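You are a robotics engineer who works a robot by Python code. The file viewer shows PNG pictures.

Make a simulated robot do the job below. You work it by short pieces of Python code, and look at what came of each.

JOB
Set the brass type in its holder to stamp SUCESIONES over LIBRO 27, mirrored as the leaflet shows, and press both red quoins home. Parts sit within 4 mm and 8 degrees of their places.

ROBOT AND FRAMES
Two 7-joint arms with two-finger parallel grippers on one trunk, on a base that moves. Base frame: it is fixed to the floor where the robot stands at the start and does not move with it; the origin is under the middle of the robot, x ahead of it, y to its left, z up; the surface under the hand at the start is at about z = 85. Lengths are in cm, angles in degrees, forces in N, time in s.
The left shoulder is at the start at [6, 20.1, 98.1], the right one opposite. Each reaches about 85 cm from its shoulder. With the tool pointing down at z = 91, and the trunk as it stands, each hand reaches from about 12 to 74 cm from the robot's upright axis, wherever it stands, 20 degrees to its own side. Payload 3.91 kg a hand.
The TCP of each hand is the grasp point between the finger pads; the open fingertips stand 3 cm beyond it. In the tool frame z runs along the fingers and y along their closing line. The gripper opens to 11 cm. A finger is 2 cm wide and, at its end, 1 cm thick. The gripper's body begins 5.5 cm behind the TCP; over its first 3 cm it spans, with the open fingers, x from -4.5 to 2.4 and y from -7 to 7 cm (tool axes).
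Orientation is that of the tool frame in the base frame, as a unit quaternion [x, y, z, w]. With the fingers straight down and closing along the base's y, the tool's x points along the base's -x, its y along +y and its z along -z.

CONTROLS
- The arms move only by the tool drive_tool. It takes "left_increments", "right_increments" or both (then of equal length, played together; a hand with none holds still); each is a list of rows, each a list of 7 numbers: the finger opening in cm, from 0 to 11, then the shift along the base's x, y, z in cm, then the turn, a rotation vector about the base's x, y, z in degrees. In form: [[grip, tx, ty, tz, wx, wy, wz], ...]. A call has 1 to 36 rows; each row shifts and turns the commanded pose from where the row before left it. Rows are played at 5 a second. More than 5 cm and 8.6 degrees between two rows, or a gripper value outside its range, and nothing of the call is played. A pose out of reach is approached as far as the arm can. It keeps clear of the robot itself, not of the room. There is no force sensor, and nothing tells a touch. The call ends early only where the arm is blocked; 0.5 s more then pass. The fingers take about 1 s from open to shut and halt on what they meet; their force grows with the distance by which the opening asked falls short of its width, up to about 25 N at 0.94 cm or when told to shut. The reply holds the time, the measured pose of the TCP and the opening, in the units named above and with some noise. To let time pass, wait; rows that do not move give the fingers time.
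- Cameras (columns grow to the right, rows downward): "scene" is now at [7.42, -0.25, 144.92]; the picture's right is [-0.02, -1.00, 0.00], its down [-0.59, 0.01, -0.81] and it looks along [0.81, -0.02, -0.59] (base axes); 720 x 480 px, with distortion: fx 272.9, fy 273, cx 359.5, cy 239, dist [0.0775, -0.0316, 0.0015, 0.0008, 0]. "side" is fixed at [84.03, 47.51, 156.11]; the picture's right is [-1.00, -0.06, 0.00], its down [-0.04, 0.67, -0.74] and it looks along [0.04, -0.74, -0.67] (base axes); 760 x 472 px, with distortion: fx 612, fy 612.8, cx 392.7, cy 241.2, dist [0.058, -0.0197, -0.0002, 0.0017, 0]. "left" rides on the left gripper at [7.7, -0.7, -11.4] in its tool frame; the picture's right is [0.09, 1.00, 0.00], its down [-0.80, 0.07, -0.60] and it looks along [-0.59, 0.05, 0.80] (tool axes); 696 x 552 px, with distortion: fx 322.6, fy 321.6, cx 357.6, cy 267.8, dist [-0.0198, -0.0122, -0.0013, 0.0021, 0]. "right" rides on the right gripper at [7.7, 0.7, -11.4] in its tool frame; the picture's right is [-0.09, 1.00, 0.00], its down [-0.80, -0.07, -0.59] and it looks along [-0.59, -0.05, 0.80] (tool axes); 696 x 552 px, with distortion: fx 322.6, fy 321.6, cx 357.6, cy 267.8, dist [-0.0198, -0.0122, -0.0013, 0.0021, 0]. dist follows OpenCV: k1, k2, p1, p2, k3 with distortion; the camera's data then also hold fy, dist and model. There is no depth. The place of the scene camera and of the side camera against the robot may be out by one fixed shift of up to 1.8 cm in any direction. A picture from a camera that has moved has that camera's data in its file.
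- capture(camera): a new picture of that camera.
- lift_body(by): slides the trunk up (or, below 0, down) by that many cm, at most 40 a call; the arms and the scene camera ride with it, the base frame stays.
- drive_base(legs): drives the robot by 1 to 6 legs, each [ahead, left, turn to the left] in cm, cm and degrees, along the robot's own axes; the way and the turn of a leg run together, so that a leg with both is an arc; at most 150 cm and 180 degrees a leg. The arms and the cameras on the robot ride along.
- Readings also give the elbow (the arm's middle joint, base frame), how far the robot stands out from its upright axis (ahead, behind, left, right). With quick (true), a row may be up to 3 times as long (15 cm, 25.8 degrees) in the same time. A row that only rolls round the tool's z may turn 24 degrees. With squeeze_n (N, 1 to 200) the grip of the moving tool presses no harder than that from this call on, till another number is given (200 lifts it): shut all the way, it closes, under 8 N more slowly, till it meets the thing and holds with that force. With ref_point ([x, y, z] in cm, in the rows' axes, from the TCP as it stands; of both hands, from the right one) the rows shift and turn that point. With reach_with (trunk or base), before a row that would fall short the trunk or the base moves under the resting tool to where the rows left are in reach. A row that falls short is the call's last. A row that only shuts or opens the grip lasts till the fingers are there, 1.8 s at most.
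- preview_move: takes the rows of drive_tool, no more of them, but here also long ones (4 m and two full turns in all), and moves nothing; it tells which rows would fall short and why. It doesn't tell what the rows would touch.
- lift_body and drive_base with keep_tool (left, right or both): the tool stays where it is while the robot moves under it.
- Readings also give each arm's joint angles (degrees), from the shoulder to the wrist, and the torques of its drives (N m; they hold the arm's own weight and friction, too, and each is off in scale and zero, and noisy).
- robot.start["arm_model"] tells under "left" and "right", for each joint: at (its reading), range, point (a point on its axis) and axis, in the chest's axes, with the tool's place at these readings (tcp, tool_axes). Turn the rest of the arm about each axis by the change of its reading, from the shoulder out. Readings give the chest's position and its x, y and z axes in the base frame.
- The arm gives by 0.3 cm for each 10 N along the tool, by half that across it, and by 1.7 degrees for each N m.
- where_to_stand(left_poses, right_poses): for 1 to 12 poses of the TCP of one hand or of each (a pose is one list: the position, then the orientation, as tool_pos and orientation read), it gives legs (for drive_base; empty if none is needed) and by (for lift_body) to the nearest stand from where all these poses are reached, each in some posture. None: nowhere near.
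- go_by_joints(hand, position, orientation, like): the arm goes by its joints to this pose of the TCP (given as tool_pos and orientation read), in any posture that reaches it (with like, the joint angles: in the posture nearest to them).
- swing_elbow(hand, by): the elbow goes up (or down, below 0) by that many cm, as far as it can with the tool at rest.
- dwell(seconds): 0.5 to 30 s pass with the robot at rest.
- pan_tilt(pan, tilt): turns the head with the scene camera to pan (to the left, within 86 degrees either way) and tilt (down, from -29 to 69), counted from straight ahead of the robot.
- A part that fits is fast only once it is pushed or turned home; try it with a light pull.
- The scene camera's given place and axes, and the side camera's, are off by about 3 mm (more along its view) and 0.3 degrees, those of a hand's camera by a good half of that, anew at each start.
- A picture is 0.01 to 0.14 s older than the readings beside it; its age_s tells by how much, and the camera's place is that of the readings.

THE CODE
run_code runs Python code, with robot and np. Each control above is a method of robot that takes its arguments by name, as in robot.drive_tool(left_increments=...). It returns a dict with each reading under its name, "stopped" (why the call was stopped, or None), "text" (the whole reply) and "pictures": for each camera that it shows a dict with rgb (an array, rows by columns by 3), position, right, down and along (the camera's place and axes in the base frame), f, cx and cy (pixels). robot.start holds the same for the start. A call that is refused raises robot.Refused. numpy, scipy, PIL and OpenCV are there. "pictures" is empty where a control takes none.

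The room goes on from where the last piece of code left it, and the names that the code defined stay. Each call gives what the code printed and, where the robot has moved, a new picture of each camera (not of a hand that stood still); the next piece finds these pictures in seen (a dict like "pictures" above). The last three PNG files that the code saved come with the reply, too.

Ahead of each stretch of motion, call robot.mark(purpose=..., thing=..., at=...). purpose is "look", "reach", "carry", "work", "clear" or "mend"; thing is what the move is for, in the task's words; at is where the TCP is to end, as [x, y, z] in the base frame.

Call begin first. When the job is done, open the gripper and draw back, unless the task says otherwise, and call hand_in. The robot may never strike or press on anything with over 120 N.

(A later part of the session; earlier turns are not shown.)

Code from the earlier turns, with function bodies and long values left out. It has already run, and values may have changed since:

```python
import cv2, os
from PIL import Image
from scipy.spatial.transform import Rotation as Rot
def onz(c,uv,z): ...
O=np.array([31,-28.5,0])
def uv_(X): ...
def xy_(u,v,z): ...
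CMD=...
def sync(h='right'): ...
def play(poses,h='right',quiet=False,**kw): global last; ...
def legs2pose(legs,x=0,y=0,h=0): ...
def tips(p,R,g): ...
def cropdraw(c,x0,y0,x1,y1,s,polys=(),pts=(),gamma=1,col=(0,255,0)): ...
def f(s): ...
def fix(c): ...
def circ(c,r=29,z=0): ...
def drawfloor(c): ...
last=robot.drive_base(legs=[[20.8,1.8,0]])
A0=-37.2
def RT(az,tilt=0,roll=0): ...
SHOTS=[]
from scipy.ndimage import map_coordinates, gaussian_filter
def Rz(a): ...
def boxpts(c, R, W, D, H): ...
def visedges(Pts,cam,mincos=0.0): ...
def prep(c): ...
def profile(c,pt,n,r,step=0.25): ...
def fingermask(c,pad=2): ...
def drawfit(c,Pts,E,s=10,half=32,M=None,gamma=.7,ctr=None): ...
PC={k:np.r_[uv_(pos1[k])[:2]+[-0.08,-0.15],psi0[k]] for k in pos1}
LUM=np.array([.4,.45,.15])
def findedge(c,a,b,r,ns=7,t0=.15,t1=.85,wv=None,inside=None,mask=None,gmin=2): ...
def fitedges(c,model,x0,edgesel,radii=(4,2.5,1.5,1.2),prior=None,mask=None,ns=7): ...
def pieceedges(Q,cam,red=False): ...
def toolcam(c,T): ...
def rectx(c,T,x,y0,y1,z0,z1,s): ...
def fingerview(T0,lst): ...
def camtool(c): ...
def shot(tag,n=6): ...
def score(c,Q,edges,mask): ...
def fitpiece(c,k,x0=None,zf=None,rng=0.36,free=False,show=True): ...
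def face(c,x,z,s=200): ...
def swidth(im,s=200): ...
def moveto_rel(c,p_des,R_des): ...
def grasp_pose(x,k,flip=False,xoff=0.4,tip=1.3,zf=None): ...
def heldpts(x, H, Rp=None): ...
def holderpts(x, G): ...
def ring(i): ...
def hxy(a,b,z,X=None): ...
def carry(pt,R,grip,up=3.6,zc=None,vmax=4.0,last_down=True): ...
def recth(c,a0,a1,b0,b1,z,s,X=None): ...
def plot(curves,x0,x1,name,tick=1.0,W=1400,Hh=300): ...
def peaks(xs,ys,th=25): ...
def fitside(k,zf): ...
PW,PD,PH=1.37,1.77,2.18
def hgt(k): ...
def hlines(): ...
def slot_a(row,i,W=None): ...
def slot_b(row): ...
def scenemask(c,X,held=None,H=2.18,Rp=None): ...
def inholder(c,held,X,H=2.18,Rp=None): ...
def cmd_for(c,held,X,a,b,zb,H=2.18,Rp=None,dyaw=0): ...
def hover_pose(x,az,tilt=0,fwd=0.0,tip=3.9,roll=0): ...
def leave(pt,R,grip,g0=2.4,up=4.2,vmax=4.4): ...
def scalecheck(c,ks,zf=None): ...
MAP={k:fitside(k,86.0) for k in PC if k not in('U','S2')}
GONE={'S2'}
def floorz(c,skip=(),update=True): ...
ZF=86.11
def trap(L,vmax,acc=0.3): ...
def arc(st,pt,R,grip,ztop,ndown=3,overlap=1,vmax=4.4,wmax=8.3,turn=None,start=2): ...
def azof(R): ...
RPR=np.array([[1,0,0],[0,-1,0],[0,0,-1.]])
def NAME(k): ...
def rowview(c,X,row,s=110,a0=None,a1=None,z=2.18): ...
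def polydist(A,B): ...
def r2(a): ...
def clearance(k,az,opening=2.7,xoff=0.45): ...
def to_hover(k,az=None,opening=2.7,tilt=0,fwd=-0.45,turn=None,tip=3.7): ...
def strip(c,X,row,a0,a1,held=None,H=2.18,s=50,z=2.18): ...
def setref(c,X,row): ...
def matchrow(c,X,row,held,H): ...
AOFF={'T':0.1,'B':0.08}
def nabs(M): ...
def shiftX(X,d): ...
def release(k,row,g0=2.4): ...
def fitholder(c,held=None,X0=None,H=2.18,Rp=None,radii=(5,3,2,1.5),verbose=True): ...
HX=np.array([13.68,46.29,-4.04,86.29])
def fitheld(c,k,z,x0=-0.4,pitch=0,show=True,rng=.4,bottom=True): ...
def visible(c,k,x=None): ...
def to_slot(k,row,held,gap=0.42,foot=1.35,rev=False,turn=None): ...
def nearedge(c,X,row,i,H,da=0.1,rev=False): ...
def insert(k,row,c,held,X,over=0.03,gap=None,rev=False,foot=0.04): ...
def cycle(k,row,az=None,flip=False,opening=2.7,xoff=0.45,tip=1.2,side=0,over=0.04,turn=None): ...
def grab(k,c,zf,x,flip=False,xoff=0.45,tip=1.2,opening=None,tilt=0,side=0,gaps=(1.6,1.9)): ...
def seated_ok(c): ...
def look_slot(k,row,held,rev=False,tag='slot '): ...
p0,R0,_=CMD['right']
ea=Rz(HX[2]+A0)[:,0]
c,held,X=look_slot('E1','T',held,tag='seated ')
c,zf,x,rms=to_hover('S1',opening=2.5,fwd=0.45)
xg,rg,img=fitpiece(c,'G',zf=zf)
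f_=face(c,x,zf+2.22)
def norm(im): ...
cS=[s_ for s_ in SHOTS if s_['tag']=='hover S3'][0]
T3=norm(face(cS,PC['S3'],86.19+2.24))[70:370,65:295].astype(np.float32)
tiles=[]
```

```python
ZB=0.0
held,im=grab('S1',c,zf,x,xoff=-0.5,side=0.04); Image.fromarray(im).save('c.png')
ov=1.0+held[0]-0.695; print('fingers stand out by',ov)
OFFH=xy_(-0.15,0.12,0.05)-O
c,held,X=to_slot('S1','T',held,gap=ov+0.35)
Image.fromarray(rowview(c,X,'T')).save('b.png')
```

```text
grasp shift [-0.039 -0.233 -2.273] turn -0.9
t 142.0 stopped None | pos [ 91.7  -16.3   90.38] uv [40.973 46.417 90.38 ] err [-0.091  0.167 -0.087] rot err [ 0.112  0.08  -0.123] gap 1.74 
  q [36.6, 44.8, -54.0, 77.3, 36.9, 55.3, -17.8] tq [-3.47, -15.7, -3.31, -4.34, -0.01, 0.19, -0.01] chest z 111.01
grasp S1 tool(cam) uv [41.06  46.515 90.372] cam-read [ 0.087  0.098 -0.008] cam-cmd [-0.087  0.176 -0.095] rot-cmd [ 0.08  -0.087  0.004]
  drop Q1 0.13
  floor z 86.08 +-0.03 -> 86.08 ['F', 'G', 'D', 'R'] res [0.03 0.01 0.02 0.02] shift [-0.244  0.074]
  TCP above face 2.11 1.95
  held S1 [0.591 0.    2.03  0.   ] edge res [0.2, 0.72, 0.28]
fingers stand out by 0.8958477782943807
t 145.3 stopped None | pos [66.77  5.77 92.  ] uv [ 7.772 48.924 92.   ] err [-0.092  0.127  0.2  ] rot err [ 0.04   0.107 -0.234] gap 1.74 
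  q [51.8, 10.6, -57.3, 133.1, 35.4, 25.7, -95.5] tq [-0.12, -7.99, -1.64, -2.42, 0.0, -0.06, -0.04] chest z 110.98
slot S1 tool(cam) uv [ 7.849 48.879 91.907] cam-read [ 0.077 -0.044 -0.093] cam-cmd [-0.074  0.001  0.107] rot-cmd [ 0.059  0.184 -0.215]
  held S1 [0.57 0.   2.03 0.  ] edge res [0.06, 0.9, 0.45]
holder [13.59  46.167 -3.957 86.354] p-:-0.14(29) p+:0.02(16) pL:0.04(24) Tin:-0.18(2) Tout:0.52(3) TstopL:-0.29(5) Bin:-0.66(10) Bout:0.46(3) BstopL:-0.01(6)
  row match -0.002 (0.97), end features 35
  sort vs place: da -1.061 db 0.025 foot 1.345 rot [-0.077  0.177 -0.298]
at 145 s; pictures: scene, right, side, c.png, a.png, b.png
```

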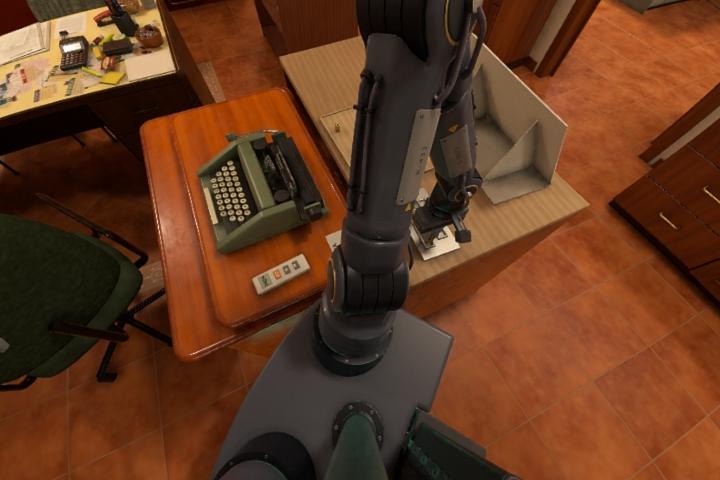

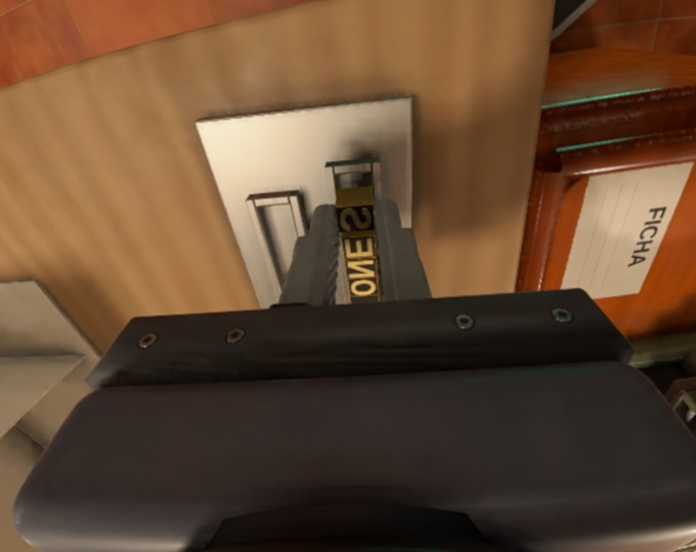

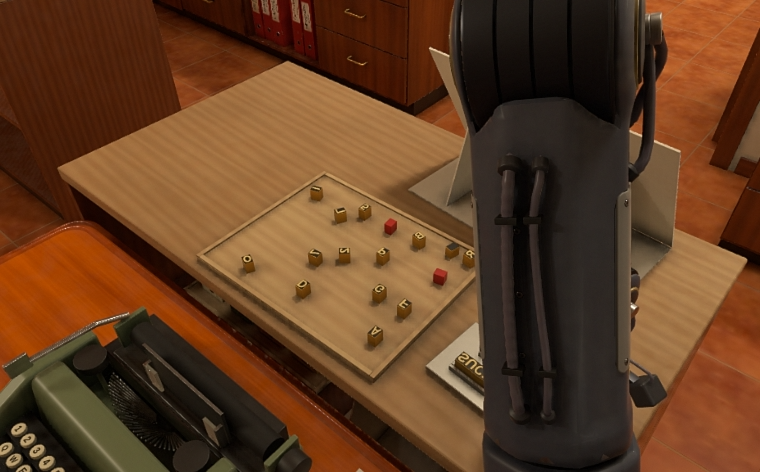

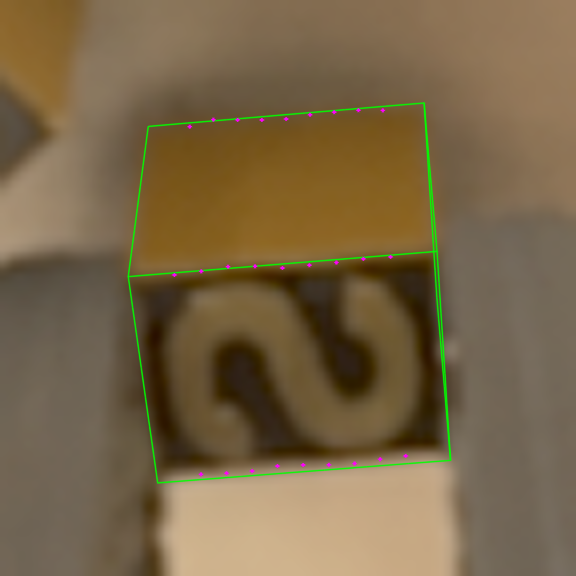

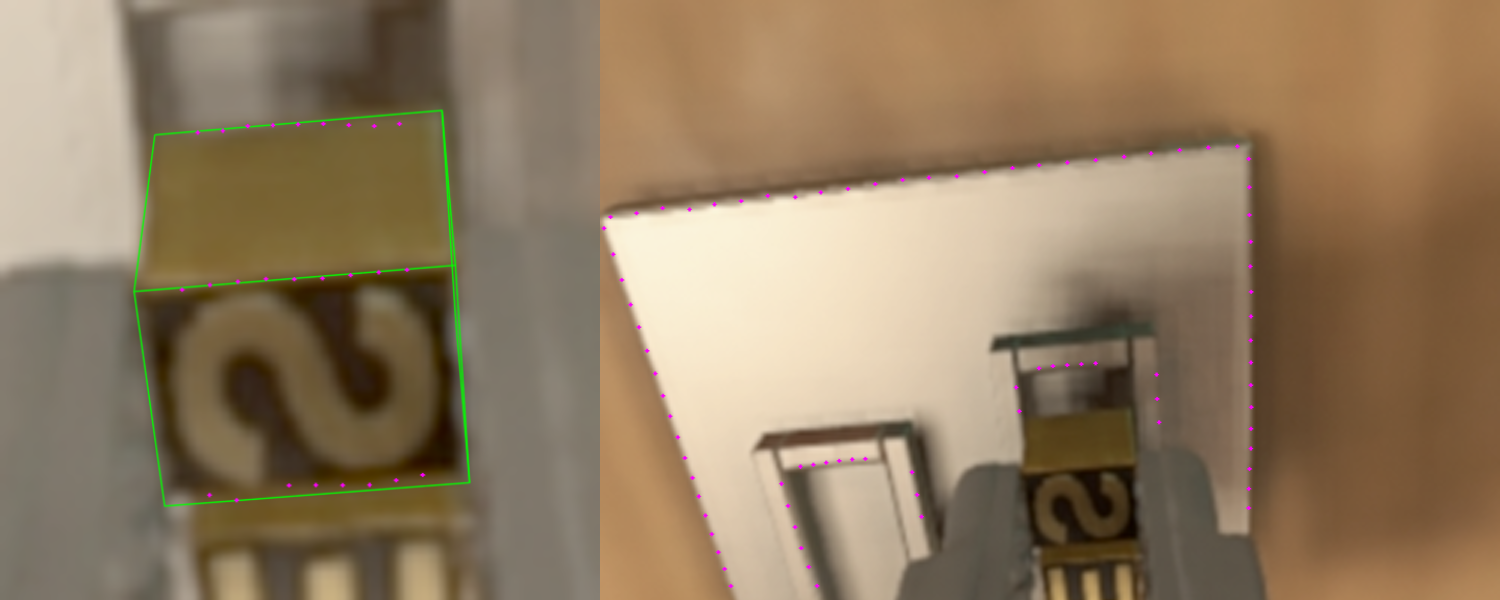

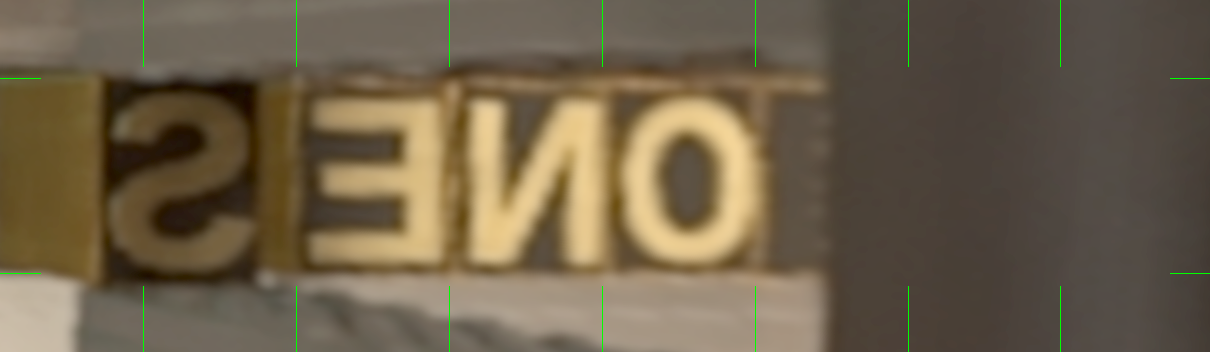

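```python
a=slot_a('T',9)+AOFF['T']; b=slot_b('T')
play([(*cmd_for(c,held,X,a-1.2,b,zb),0.0) for zb in (1.2,.93,.55,.15,0.0)])
c,held,X=look_slot('S1','T',held,tag='down ')
assert abs(c['dev'][2])<0.25 and abs(c['dev'][1])<0.1
p0,R0,_=CMD['right']
play([(p0,R0,2.25)],quiet=True)
c2=shot('open S1'); X2,_=fitholder(c2); z_in=c2['p'][2]-X2[3]-2.18; h2,im=fitheld(c2,'S1',z_in,held[0]); print(z_in)
sft=h2[0]+0.48
play([(p0-ea*sft*.5,R0,2.25),(p0-ea*sft,R0,2.25),(p0-ea*sft,R0,0.0)])
c=shot('regrip S1'); X,_=fitholder(c); held,im=fitheld(c,'S1',c['p'][2]-X[3]-2.18,-0.48)
c,held,X=look_slot('S1','T',held,tag='regrip ')
```

```text
t 146.6 stopped None | pos [66.74  5.98 90.58] uv [ 7.621 49.073 90.58 ] err [0.004 0.26  0.123] rot err [ 0.246  0.359 -0.17 ] gap 1.74 
  q [57.9, 13.8, -51.8, 133.1, 43.0, 24.6, -103.3] tq [0.35, -7.7, -1.31, -2.57, 0.13, -0.35, -0.06] chest z 111.0
down S1 tool(cam) uv [ 7.712 49.012 90.507] cam-read [ 0.091 -0.061 -0.073] cam-cmd [-0.063  0.149  0.05 ] rot-cmd [ 0.267  0.316 -0.098]
  held S1 [0.566 0.    2.03  0.   ] edge res [0.09, 0.97, 0.42]
holder [13.609 46.374 -3.788 86.25 ] p-:-0.13(26) p+:0.01(14) pL:-0.01(24) Tin:-0.26(1) Tout:0.68(1) TstopL:-0.77(6) Bin:-0.76(9) Bout:0.43(1) BstopL:0.19(6)
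  row match 0.016 (0.96), end features 36
  sort vs place: da -1.220 db -0.039 foot 0.050 rot [ 0.071  0.236 -0.052]
open S1 tool(cam) uv [ 7.649 49.019 90.402] cam-read [-0.065  0.002 -0.128] cam-cmd [-0.127  0.156 -0.056] rot-cmd [ 0.282  0.255 -0.084]
holder [13.551 46.346 -3.834 86.311] p-:-0.12(26) p+:0.08(13) pL:-0.04(24) Tin:-0.25(1) TstopL:-0.79(6) Bin:-0.83(8) Bout:0.50(1) BstopL:0.10(6)
  held S1 [0.56 0.   1.91 0.  ] edge res [-0.0, 0.67, 0.85]
1.9101573809790362
t 149.1 stopped None | pos [66.02  6.45 90.44] uv [ 6.764 49.012 90.44 ] err [ 0.066  0.045 -0.017] rot err [-0.009  0.332  0.084] gap 1.76 
  q [60.8, 13.5, -50.7, 134.0, 44.7, 24.2, -107.0] tq [-0.43, -8.31, -1.85, -2.17, -0.1, -0.07, 0.04] chest z 110.98
regrip S1 tool(cam) uv [ 6.702 48.928 90.541] cam-read [-0.061 -0.084  0.101] cam-cmd [-0.036 -0.008  0.084] rot-cmd [ 0.169  0.16  -0.061]
holder [13.526 46.213 -3.967 86.327] p-:-0.06(24) p+:0.03(11) pL:-0.08(24) TstopL:-0.68(6) Bin:-0.46(7) BstopL:0.04(6)
  held S1 [-0.422  0.     2.035  0.   ] edge res [-0.08, 0.55, 0.55]
regrip S1 tool(cam) uv [ 6.702 48.928 90.541] cam-read [-0.061 -0.084  0.101] cam-cmd [-0.036 -0.008  0.084] rot-cmd [ 0.169  0.16  -0.061]
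  held S1 [-0.418  0.     2.035  0.   ] edge res [0.03, 0.4, 0.25]
holder [13.526 46.211 -3.973 86.327] p-:-0.04(24) p+:0.03(11) pL:-0.08(24) TstopL:-0.69(6) Bin:-0.48(6) BstopL:0.06(6)
  row match 0.038 (0.95), end features 36
  sort vs place: da -1.189 db -0.042 foot -0.000 rot [0.1   0.054 0.17 ]
at 149 s; pictures: scene, right, side, a.png
```

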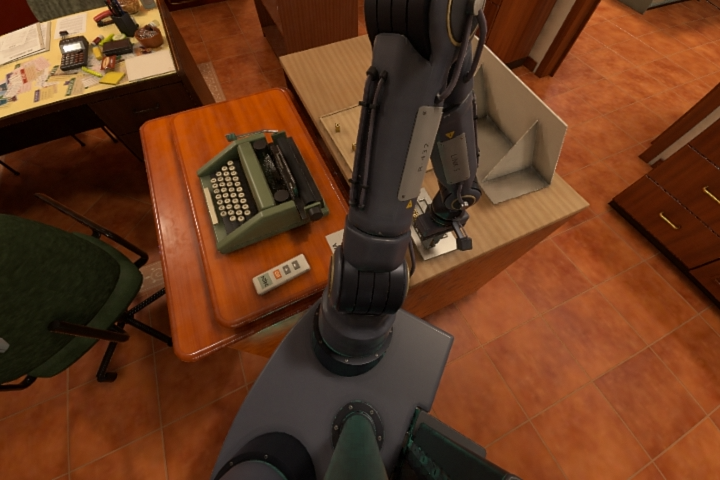

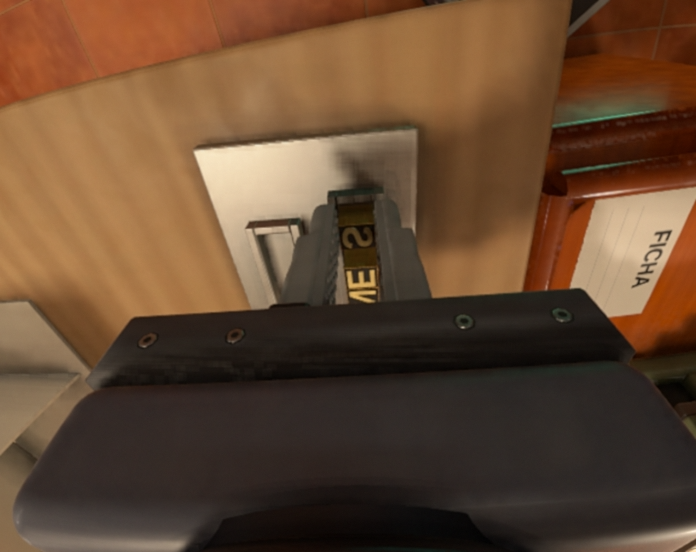

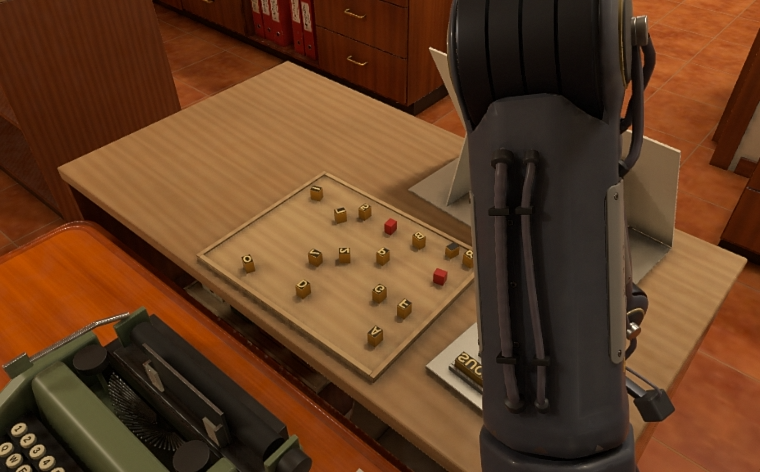

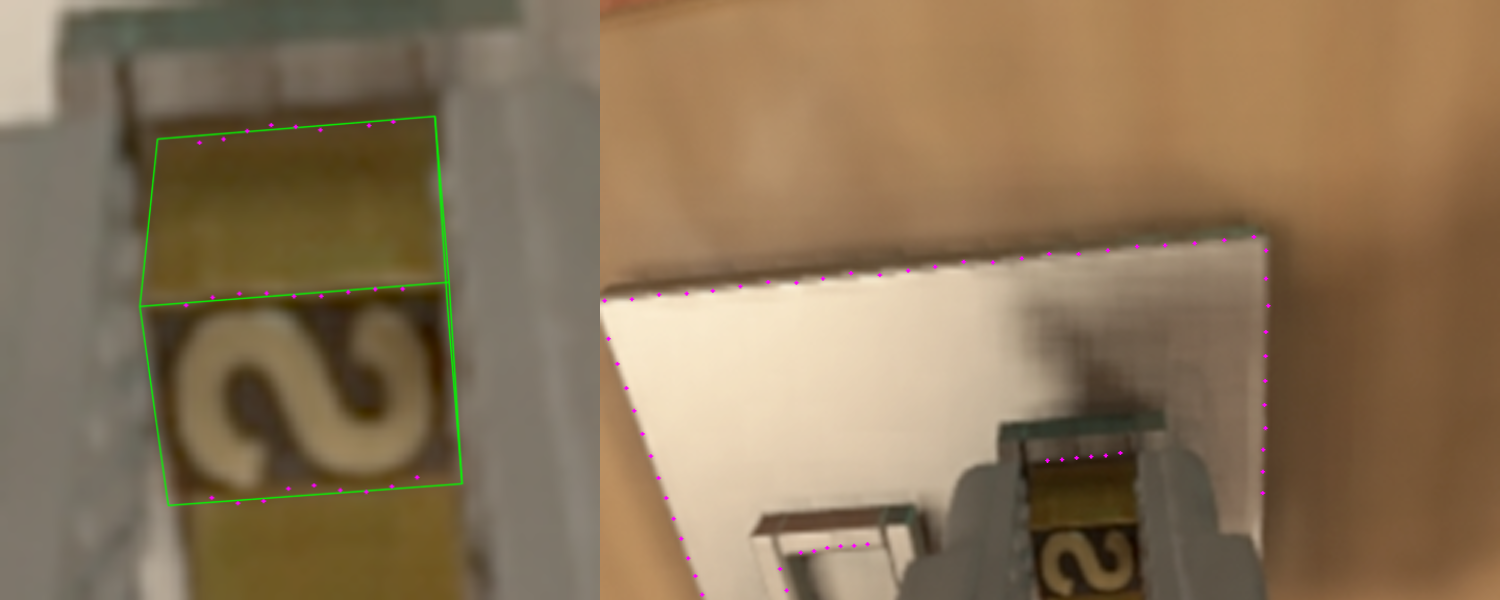

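```python
play([(*cmd_for(c,held,X,a+d,b-0.02,0.05),0.0) for d in (-.85,-.4,-.1,0.05)])
c,held,X=look_slot('S1','T',held,tag='seated ')
assert seated_ok(c)
c,X=release('S1','T'); cT=c
rv=recth(c,-9,-1,.3,4.3,2.18,110,X); rv2=recth(c,-9,-1,.3,4.3,.83,110,X)
Image.fromarray(np.vstack([rv,rv2])).save('c.png')
c,zf,x,rms=to_hover('L',az=PC['L'][2]-180,tilt=12,fwd=0.2,tip=3.8)
print(clearance('L',x[2]-180,2.7,-0.2))
```

```text
t 150.3 stopped None | pos [66.8   5.7  90.62] uv [ 7.838 48.886 90.62 ] err [-0.103  0.089  0.113] rot err [0.062 0.2   0.147] gap 1.76 
  q [58.0, 13.8, -51.3, 133.2, 43.1, 24.3, -103.1] tq [-0.73, -7.62, -1.56, -2.57, -0.03, 0.05, 0.02] chest z 110.99
seated S1 tool(cam) uv [ 7.942 48.969 90.637] cam-read [0.104 0.083 0.017] cam-cmd [-0.032  0.091  0.13 ] rot-cmd [0.189 0.279 0.12 ]
  held S1 [-0.421  0.     2.035  0.   ] edge res [0.01, 0.39, 0.34]
holder [13.676 46.287 -3.881 86.441] p-:-0.10(26) p+:0.01(14) pL:-0.01(24) Tin:-0.10(2) Tout:0.40(2) TstopL:-1.03(5) Bin:-0.79(10) Bout:0.52(2) BstopL:0.12(6)
  row match 0.020 (0.97), end features 35
  sort vs place: da -0.076 db 0.001 foot -0.019 rot [-0.063  0.103  0.09 ]
released S1 tool(cam) uv [ 7.927 48.984 90.615] cam-read [ 0.063  0.066 -0.055] cam-cmd [-0.048  0.107  0.108] rot-cmd [0.197 0.293 0.119]
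holder [13.631 46.268 -3.927 86.38 ] p-:-0.04(27) p+:0.02(14) pL:-0.01(24) Tin:-0.26(2) TstopL:-0.83(4) Bin:-0.44(6) Bout:0.41(2) BstopL:0.08(6)
  row match 0.005 (0.96), end features 34
  row end: sort 9 is -0.004 right of its nominal place
t 155.5 stopped None | pos [ 96.88 -32.32  92.9 ] uv [54.785 36.788 92.9  ] err [0.023 0.146 0.126] rot err [-0.112  0.353 -0.07 ] gap 2.66 
  q [58.2, 61.4, -51.4, 25.5, 43.5, 70.0, -16.1] tq [-3.59, -21.67, -2.1, -5.03, 0.03, -0.2, -0.05] chest z 111.05
hover L tool(cam) uv [54.829 36.782 92.832] cam-read [ 0.044 -0.006 -0.068] cam-cmd [-0.026  0.124  0.058] rot-cmd [ 0.039  0.208 -0.006]
  floor z 86.39 +-0.15 -> 86.20 ['Q2', '5?'] res [0. 0.] shift [-0.291 -0.059]
  L [ 55.181  36.521 154.516] rms 0.4 moved [-0.005  0.017  0.22 ]
[('5?', np.float64(0.65))]
at 156 s; pictures: scene, right, side, a.png, c.png, b.png
```

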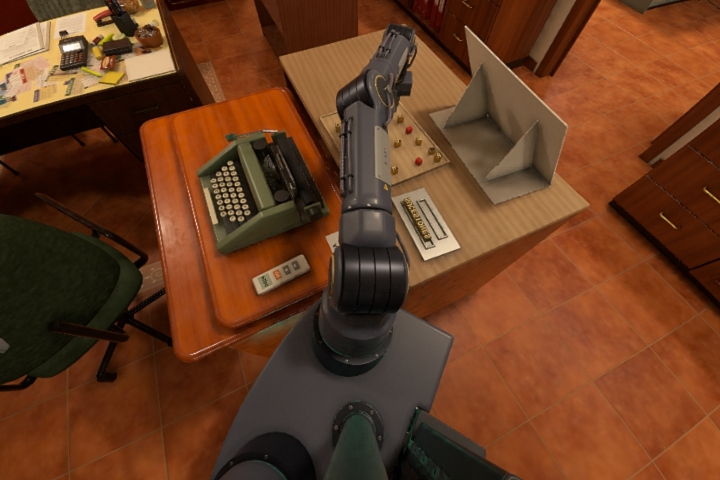

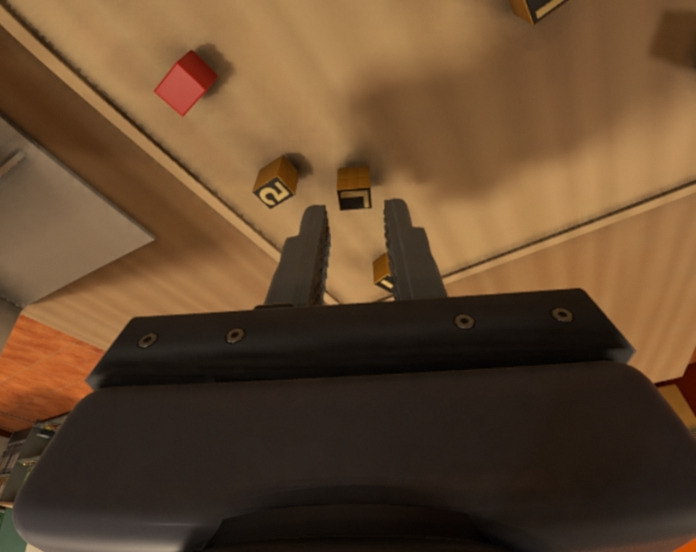

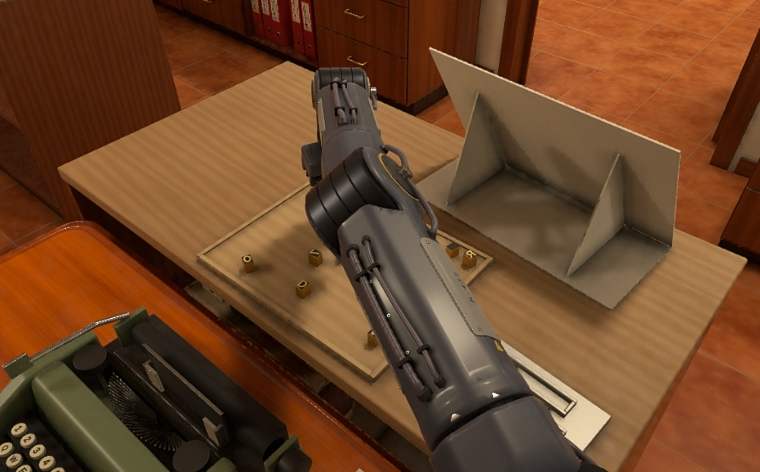

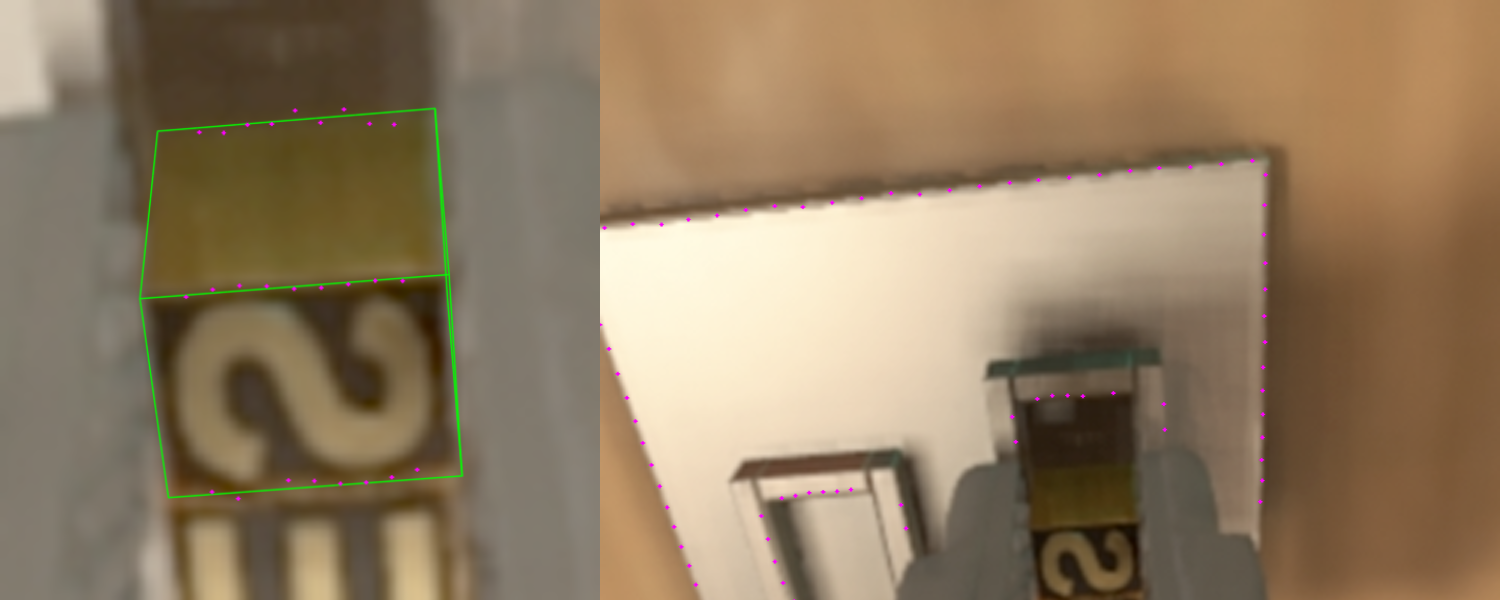

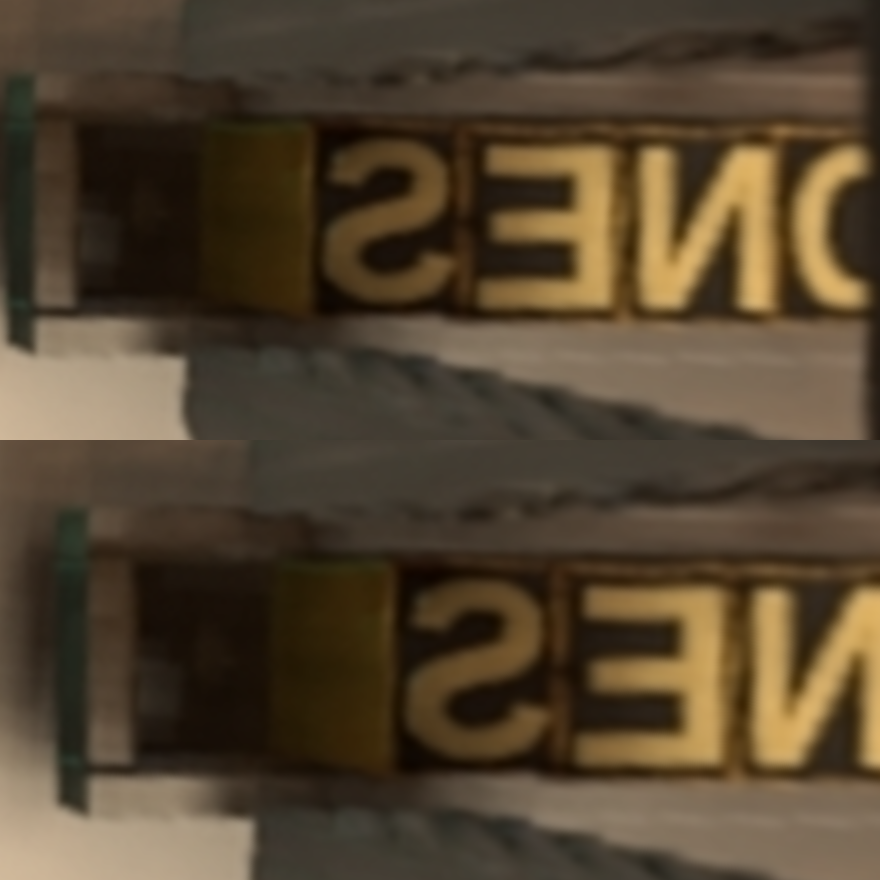

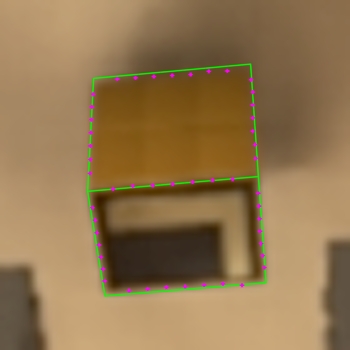

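```python
def floorz(c,skip=(),update=True):
    ks=[k for k in MAP if k not in GONE and k not in skip and visible(c,k)]
    ks=sorted(ks,key=lambda k:np.linalg.norm(xy_(*PC[k][:2],ZF)-c['position']))[:9]
    zp=ZF+0.5*(c['p'][2]-c['p_read'][2]-0.03); fs={}
    for k in ks:
        try: fs[k]=fitpiece(c,k,rng=.48,show=False)
        except Exception as e: pass
    if sum(hgt(k)>2 for k in fs)>=3: fs={k:v for k,v in fs.items() if hgt(k)>2}
    ks=list(fs)
    while len(ks)>=2:
        As=np.array([MAP[k] for k in ks]); Bs=np.array([fs[k][0][:2] for k in ks])
        a=As-As.mean(0); b=Bs-Bs.mean(0); za=a[:,0]+1j*a[:,1]; zb=b[:,0]+1j*b[:,1]; m=(zb*za.conj()).sum()/(abs(za)**2).sum(); res=np.abs(zb-m*za)
        if res.max()>0.13 and len(ks)>2: print('  drop',ks[int(res.argmax())],res.max().round(2)); ks.pop(int(res.argmax())); continue
        d=c['position'][2]-ZF-1.6; z=c['position'][2]-1.6-d/abs(m); sig=(0.04 if all(hgt(k)>2 for k in ks) else 0.08)*d/np.sqrt((abs(za)**2).sum())
        zf=(z/sig**2+zp/.055**2)/(1/sig**2+1/.055**2)
        print('  floor z %.2f +-%.2f prior %.2f -> %.2f'%(z,sig,zp,zf),ks,'res',res.round(2))
        if update:
            for k in ks: PC[k][2]=fs[k][0][2]; PC[k][:2]=.5*(PC[k][:2]+fs[k][0][:2])
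        return zf
    print('  floor z from the readings',round(zp,2)); return zp
def grab(k,c,zf,x,flip=False,xoff=0.45,tip=1.2,opening=None,tilt=0,side=0,gaps=(1.6,1.9)):
    az=x[2]+(180 if flip else 0); pg,Rg=hover_pose(x,az,tilt,-xoff,tip+zf-ZF); pg=pg+side*Rg[:,1]
    pc,Rc=moveto_rel(c,pg,Rg); g=CMD['right'][2] if opening is None else opening
    p0,R0,_=CMD['right']; d=pc-p0; print('  grasp shift',uv_(pc)-uv_(p0),'turn',round((azof(Rc)-azof(R0)+180)%360-180,1))
    ps=[(p0+d*[.7,.7,.15],Rot.from_rotvec(.7*Rot.from_matrix(Rc@R0.T).as_rotvec()).as_matrix()@R0,g),(p0+d*[1,1,.52],Rc,g),(p0+d*[1,1,.87],Rc,g),(pc,Rc,g),(pc,Rc,0.0)]
    play(ps); GONE.add(k)
    g_=shot('grasp '+k)
    assert gaps[0]<last['right_finger_gap']<gaps[1],'gap'
    zg=floorz(g_,update=False); h2=(c['p'][2]-zf-hgt(k))+d[2]; h=g_['p'][2]-zg-hgt(k)
    print('  TCP above face',round(h,2),round(h2,2))
    t0=Rg.T@(np.r_[xy_(x[0],x[1],0)[:2],pg[2]-(.65*h+.35*h2)]-pg)
    return fitheld(g_,k,t0[2],t0[0],tilt)
zf=floorz(c,skip=('L',)); x,rms,_=fitpiece(c,'L',zf=zf,show=False); print(x,rms)
held,im=grab('L',c,zf,x,flip=True,xoff=-0.2,tip=1.32,tilt=12); Image.fromarray(im).save('c.png')
OFFH=xy_(-0.3,0.05,0.1)-O; AOFF['B']=0.07
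c,held,X=to_slot('L','B',held,gap=0.5,rev=True,turn=-1)
Image.fromarray(recth(c,2,9,-4.3,-.3,.83,130,X)).save('b.png')
```

```text
floor z 86.42 +-0.29 prior 86.06 -> 86.07 ['Q2', '5?'] res [0. 0.]
[ 55.256  36.476 154.539] 0.28803484773443133
  grasp shift [ 0.044 -0.124 -2.504] turn 0.2
t 158.9 stopped None | pos [ 96.86 -32.48  90.29] uv [54.866 36.649 90.29 ] err [0.043 0.111 0.02 ] rot err [ 0.267  0.22  -0.368] gap 1.74 
  q [59.6, 63.9, -50.2, 24.2, 43.8, 68.4, -16.0] tq [-3.69, -22.21, -1.81, -5.24, 0.09, -0.26, -0.05] chest z 111.05
grasp L tool(cam) uv [54.91  36.662 90.242] cam-read [ 0.044  0.013 -0.048] cam-cmd [ 0.011  0.127 -0.028] rot-cmd [ 0.372  0.16  -0.328]
  floor z 86.32 +-0.24 prior 86.07 -> 86.08 ['Q2', '5?'] res [0. 0.]
  TCP above face 1.98 2.07
  held L [-0.031  0.     2.064 12.   ] edge res [-0.01, 0.39, 0.49]
t 164.4 stopped None | pos [72.9  -5.39 91.84] uv [19.402 43.741 91.84 ] err [0.04  0.196 0.108] rot err [-0.156  0.198 -0.048] gap 1.74 
  q [30.2, 54.4, -88.8, 105.6, 57.1, 65.0, 90.3] tq [-2.87, -12.5, -6.18, -1.96, -0.17, -0.11, -0.01] chest z 111.09
slot L tool(cam) uv [19.434 43.803 91.863] cam-read [0.031 0.063 0.023] cam-cmd [-0.055  0.243  0.131] rot-cmd [-0.091  0.184 -0.06 ]
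  held L [-0.006  0.     2.058 12.   ] edge res [0.09, 0.1, None]
holder [13.685 46.358 -4.159 86.276] p-:-0.01(19) p+:0.03(25) Bin:-0.27(2) Bout:0.00(9)
  sort vs place: da -0.243 db 0.146 foot 1.395 rot [-0.19   0.079  0.059]
at 164 s; pictures: scene, right, side, c.png, a.png, b.png
```

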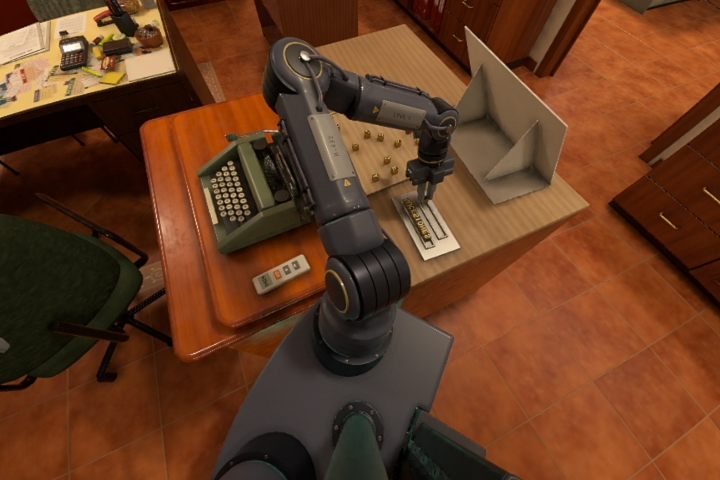

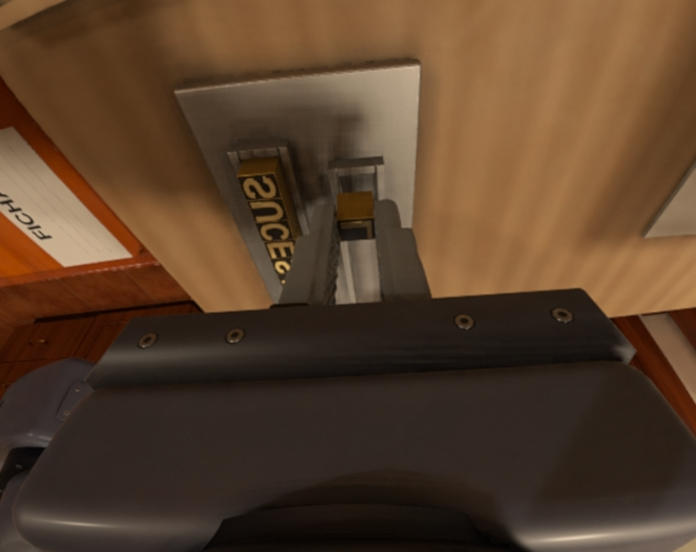

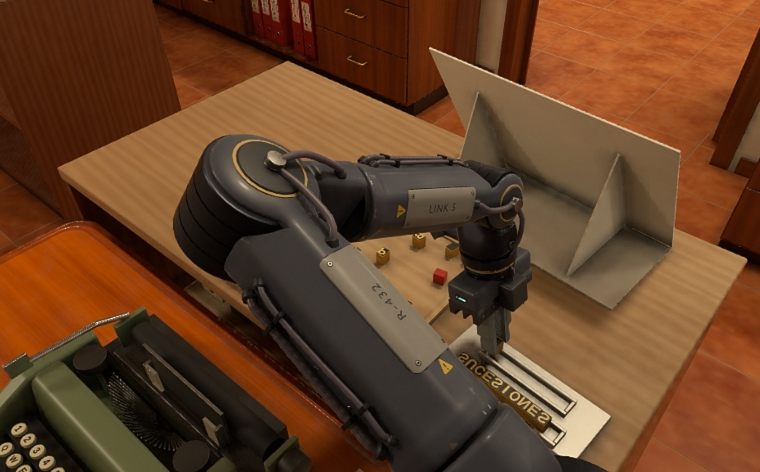

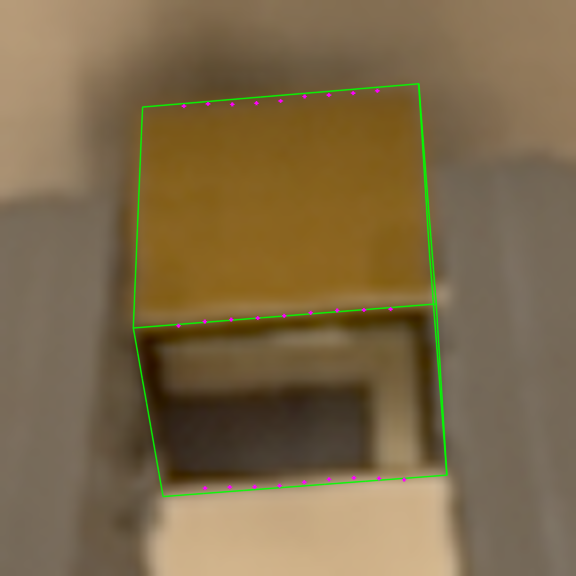

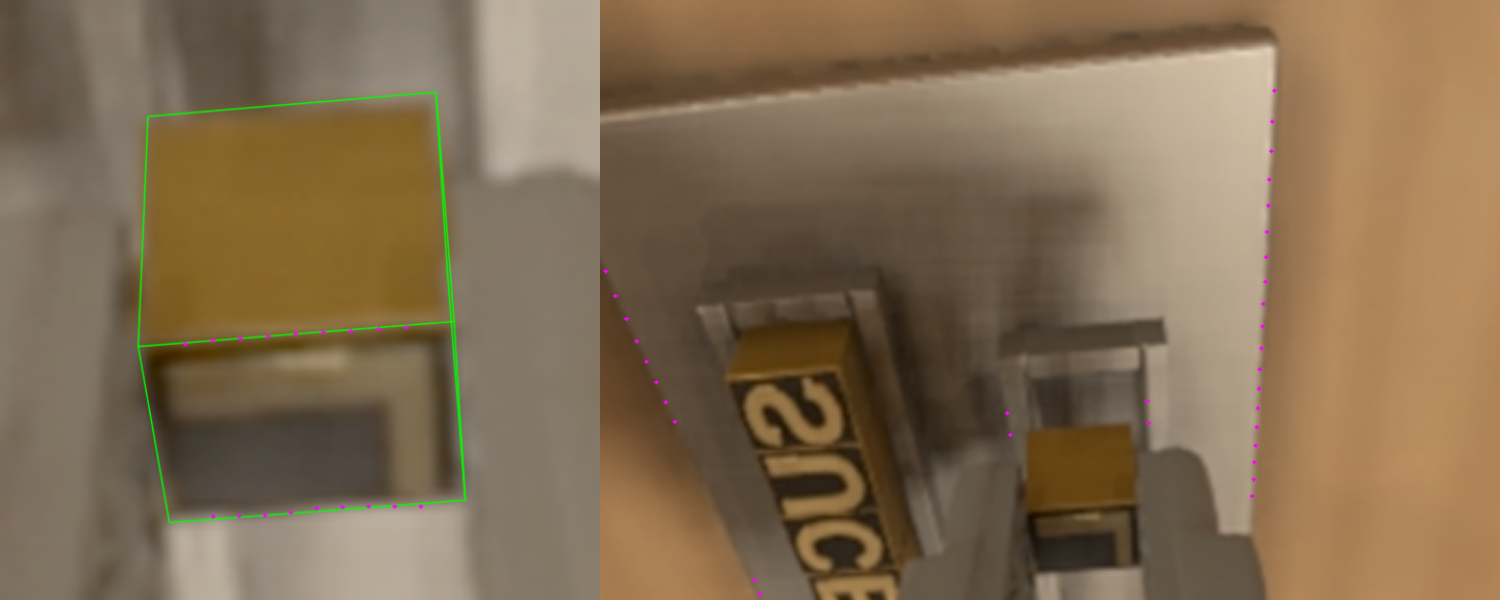

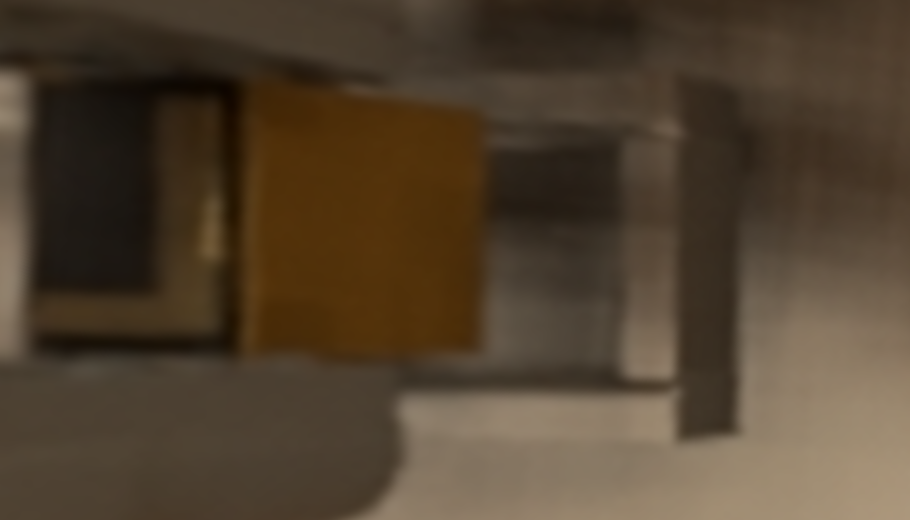

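```python
X,M=fitholder(c,held,X0=shiftX(X,0.375))
def rightedge(c,X,row,a,H=2.18):
    b=slot_b(row)
    for r in (3.5,1.5):
        e=findedge(c,hxy(a,b-.8,H,X),hxy(a,b+.8,H,X),r,ns=11,t0=.05,t1=.95,wv=np.array([1.,0,-.8]),inside=hxy(a-.5,b,H,X))
        a=np.median([((onz(c,p,X[3]+H)-hxy(0,0,0,X))@Rz(X[2]+A0))[0] for t,p,n,g in e])
    return a
aS=rightedge(c,X,'T',7.7); print('S right top edge',aS)
pos,rot=inholder(c,held,X,2.18,RPR); print(pos,rot,'L right top edge',pos[0]+PW/2,'wanted',aS-1.4)
Image.fromarray(np.vstack([recth(c,2,12,-6,6,z,60,X) for z in (.83,2.18)])).save('b.png')
```

```text
holder [14.123 46.335 -4.232 86.277] p-:0.02(20) p+:0.07(26) pR:0.05(24) Tout:-0.29(1) Bin:-0.21(3) Bout:0.11(10) BstopR:1.38(3)
S right top edge 7.610805723671618
[ 5.047 -2.141  3.575] [-0.19   0.079  0.132] L right top edge 5.731632618300306 wanted 6.210805723671617
at 164 s; pictures: b.png
```

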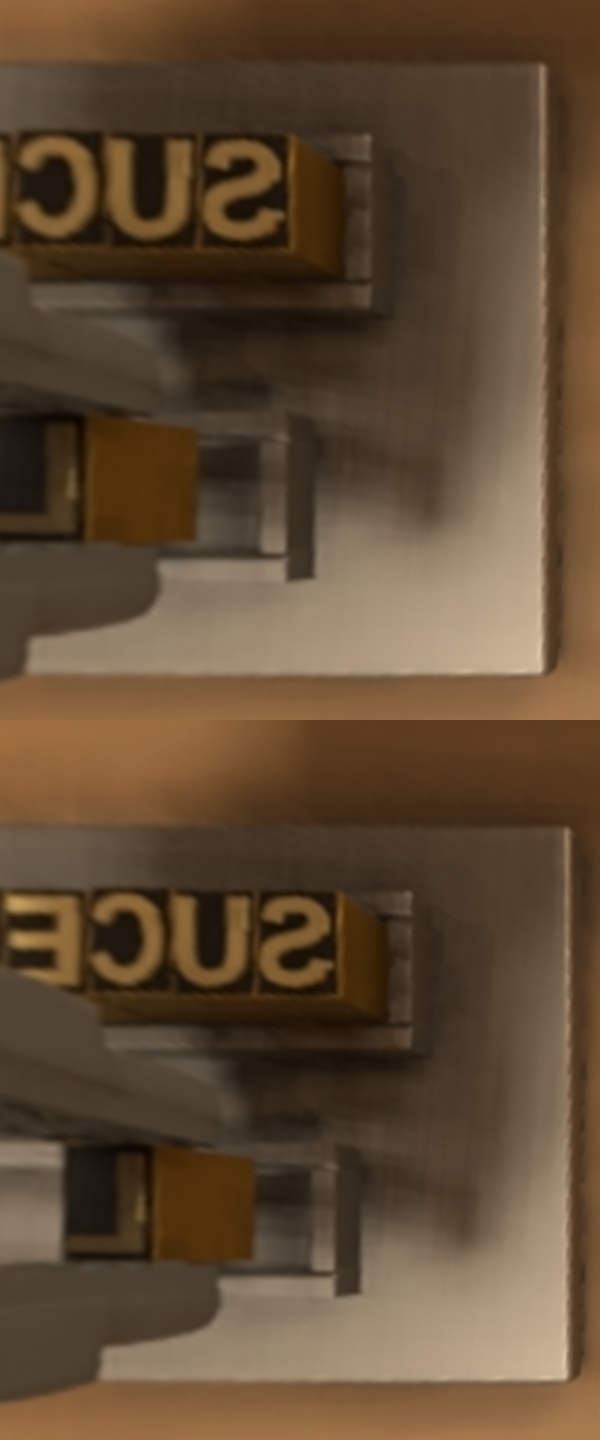

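```python
HXn=HX.copy(); HX=X.copy(); AOFF['B']=-0.11; c['dev'][0]=pos[0]-slot_a('B',0)-AOFF['B']
c,held,X=insert('L','B',c,held,X,over=0.02,rev=True,foot=0.0)
HX=HXn.copy()
aS=rightedge(c,X,'T',7.65); aL=rightedge(c,X,'B',6.25); print(aS,aL)
Image.fromarray(recth(c,2,10,-4.5,4.5,2.18,90,X)).save('b.png')
```

```text
t 165.8 stopped None | pos [73.23 -5.85 90.31] uv [19.943 43.574 90.31 ] err [ 0.084  0.191 -0.028] rot err [0.151 0.111 0.142] gap 1.74 
  q [31.9, 55.6, -86.4, 104.3, 58.4, 64.3, 90.7] tq [-3.38, -12.46, -5.59, -2.65, 0.09, 0.28, 0.02] chest z 111.09
seated L tool(cam) uv [20.089 43.675 90.419] cam-read [0.146 0.102 0.109] cam-cmd [0.097 0.305 0.082] rot-cmd [0.118 0.109 0.143]
  held L [-0.006  0.     2.058 12.   ] edge res [0.09, 0.07, None]
holder [14.319 46.37  -4.133 86.249] p-:-0.02(16) p+:0.06(26) pR:0.02(24) Tout:-0.54(1) Bout:-0.05(3)
  sort vs place: da -0.033 db 0.019 foot -0.021 rot [0.207 0.082 0.104]
7.587960722484974 6.209033280394558
at 166 s; pictures: scene, right, side, a.png, b.png
```

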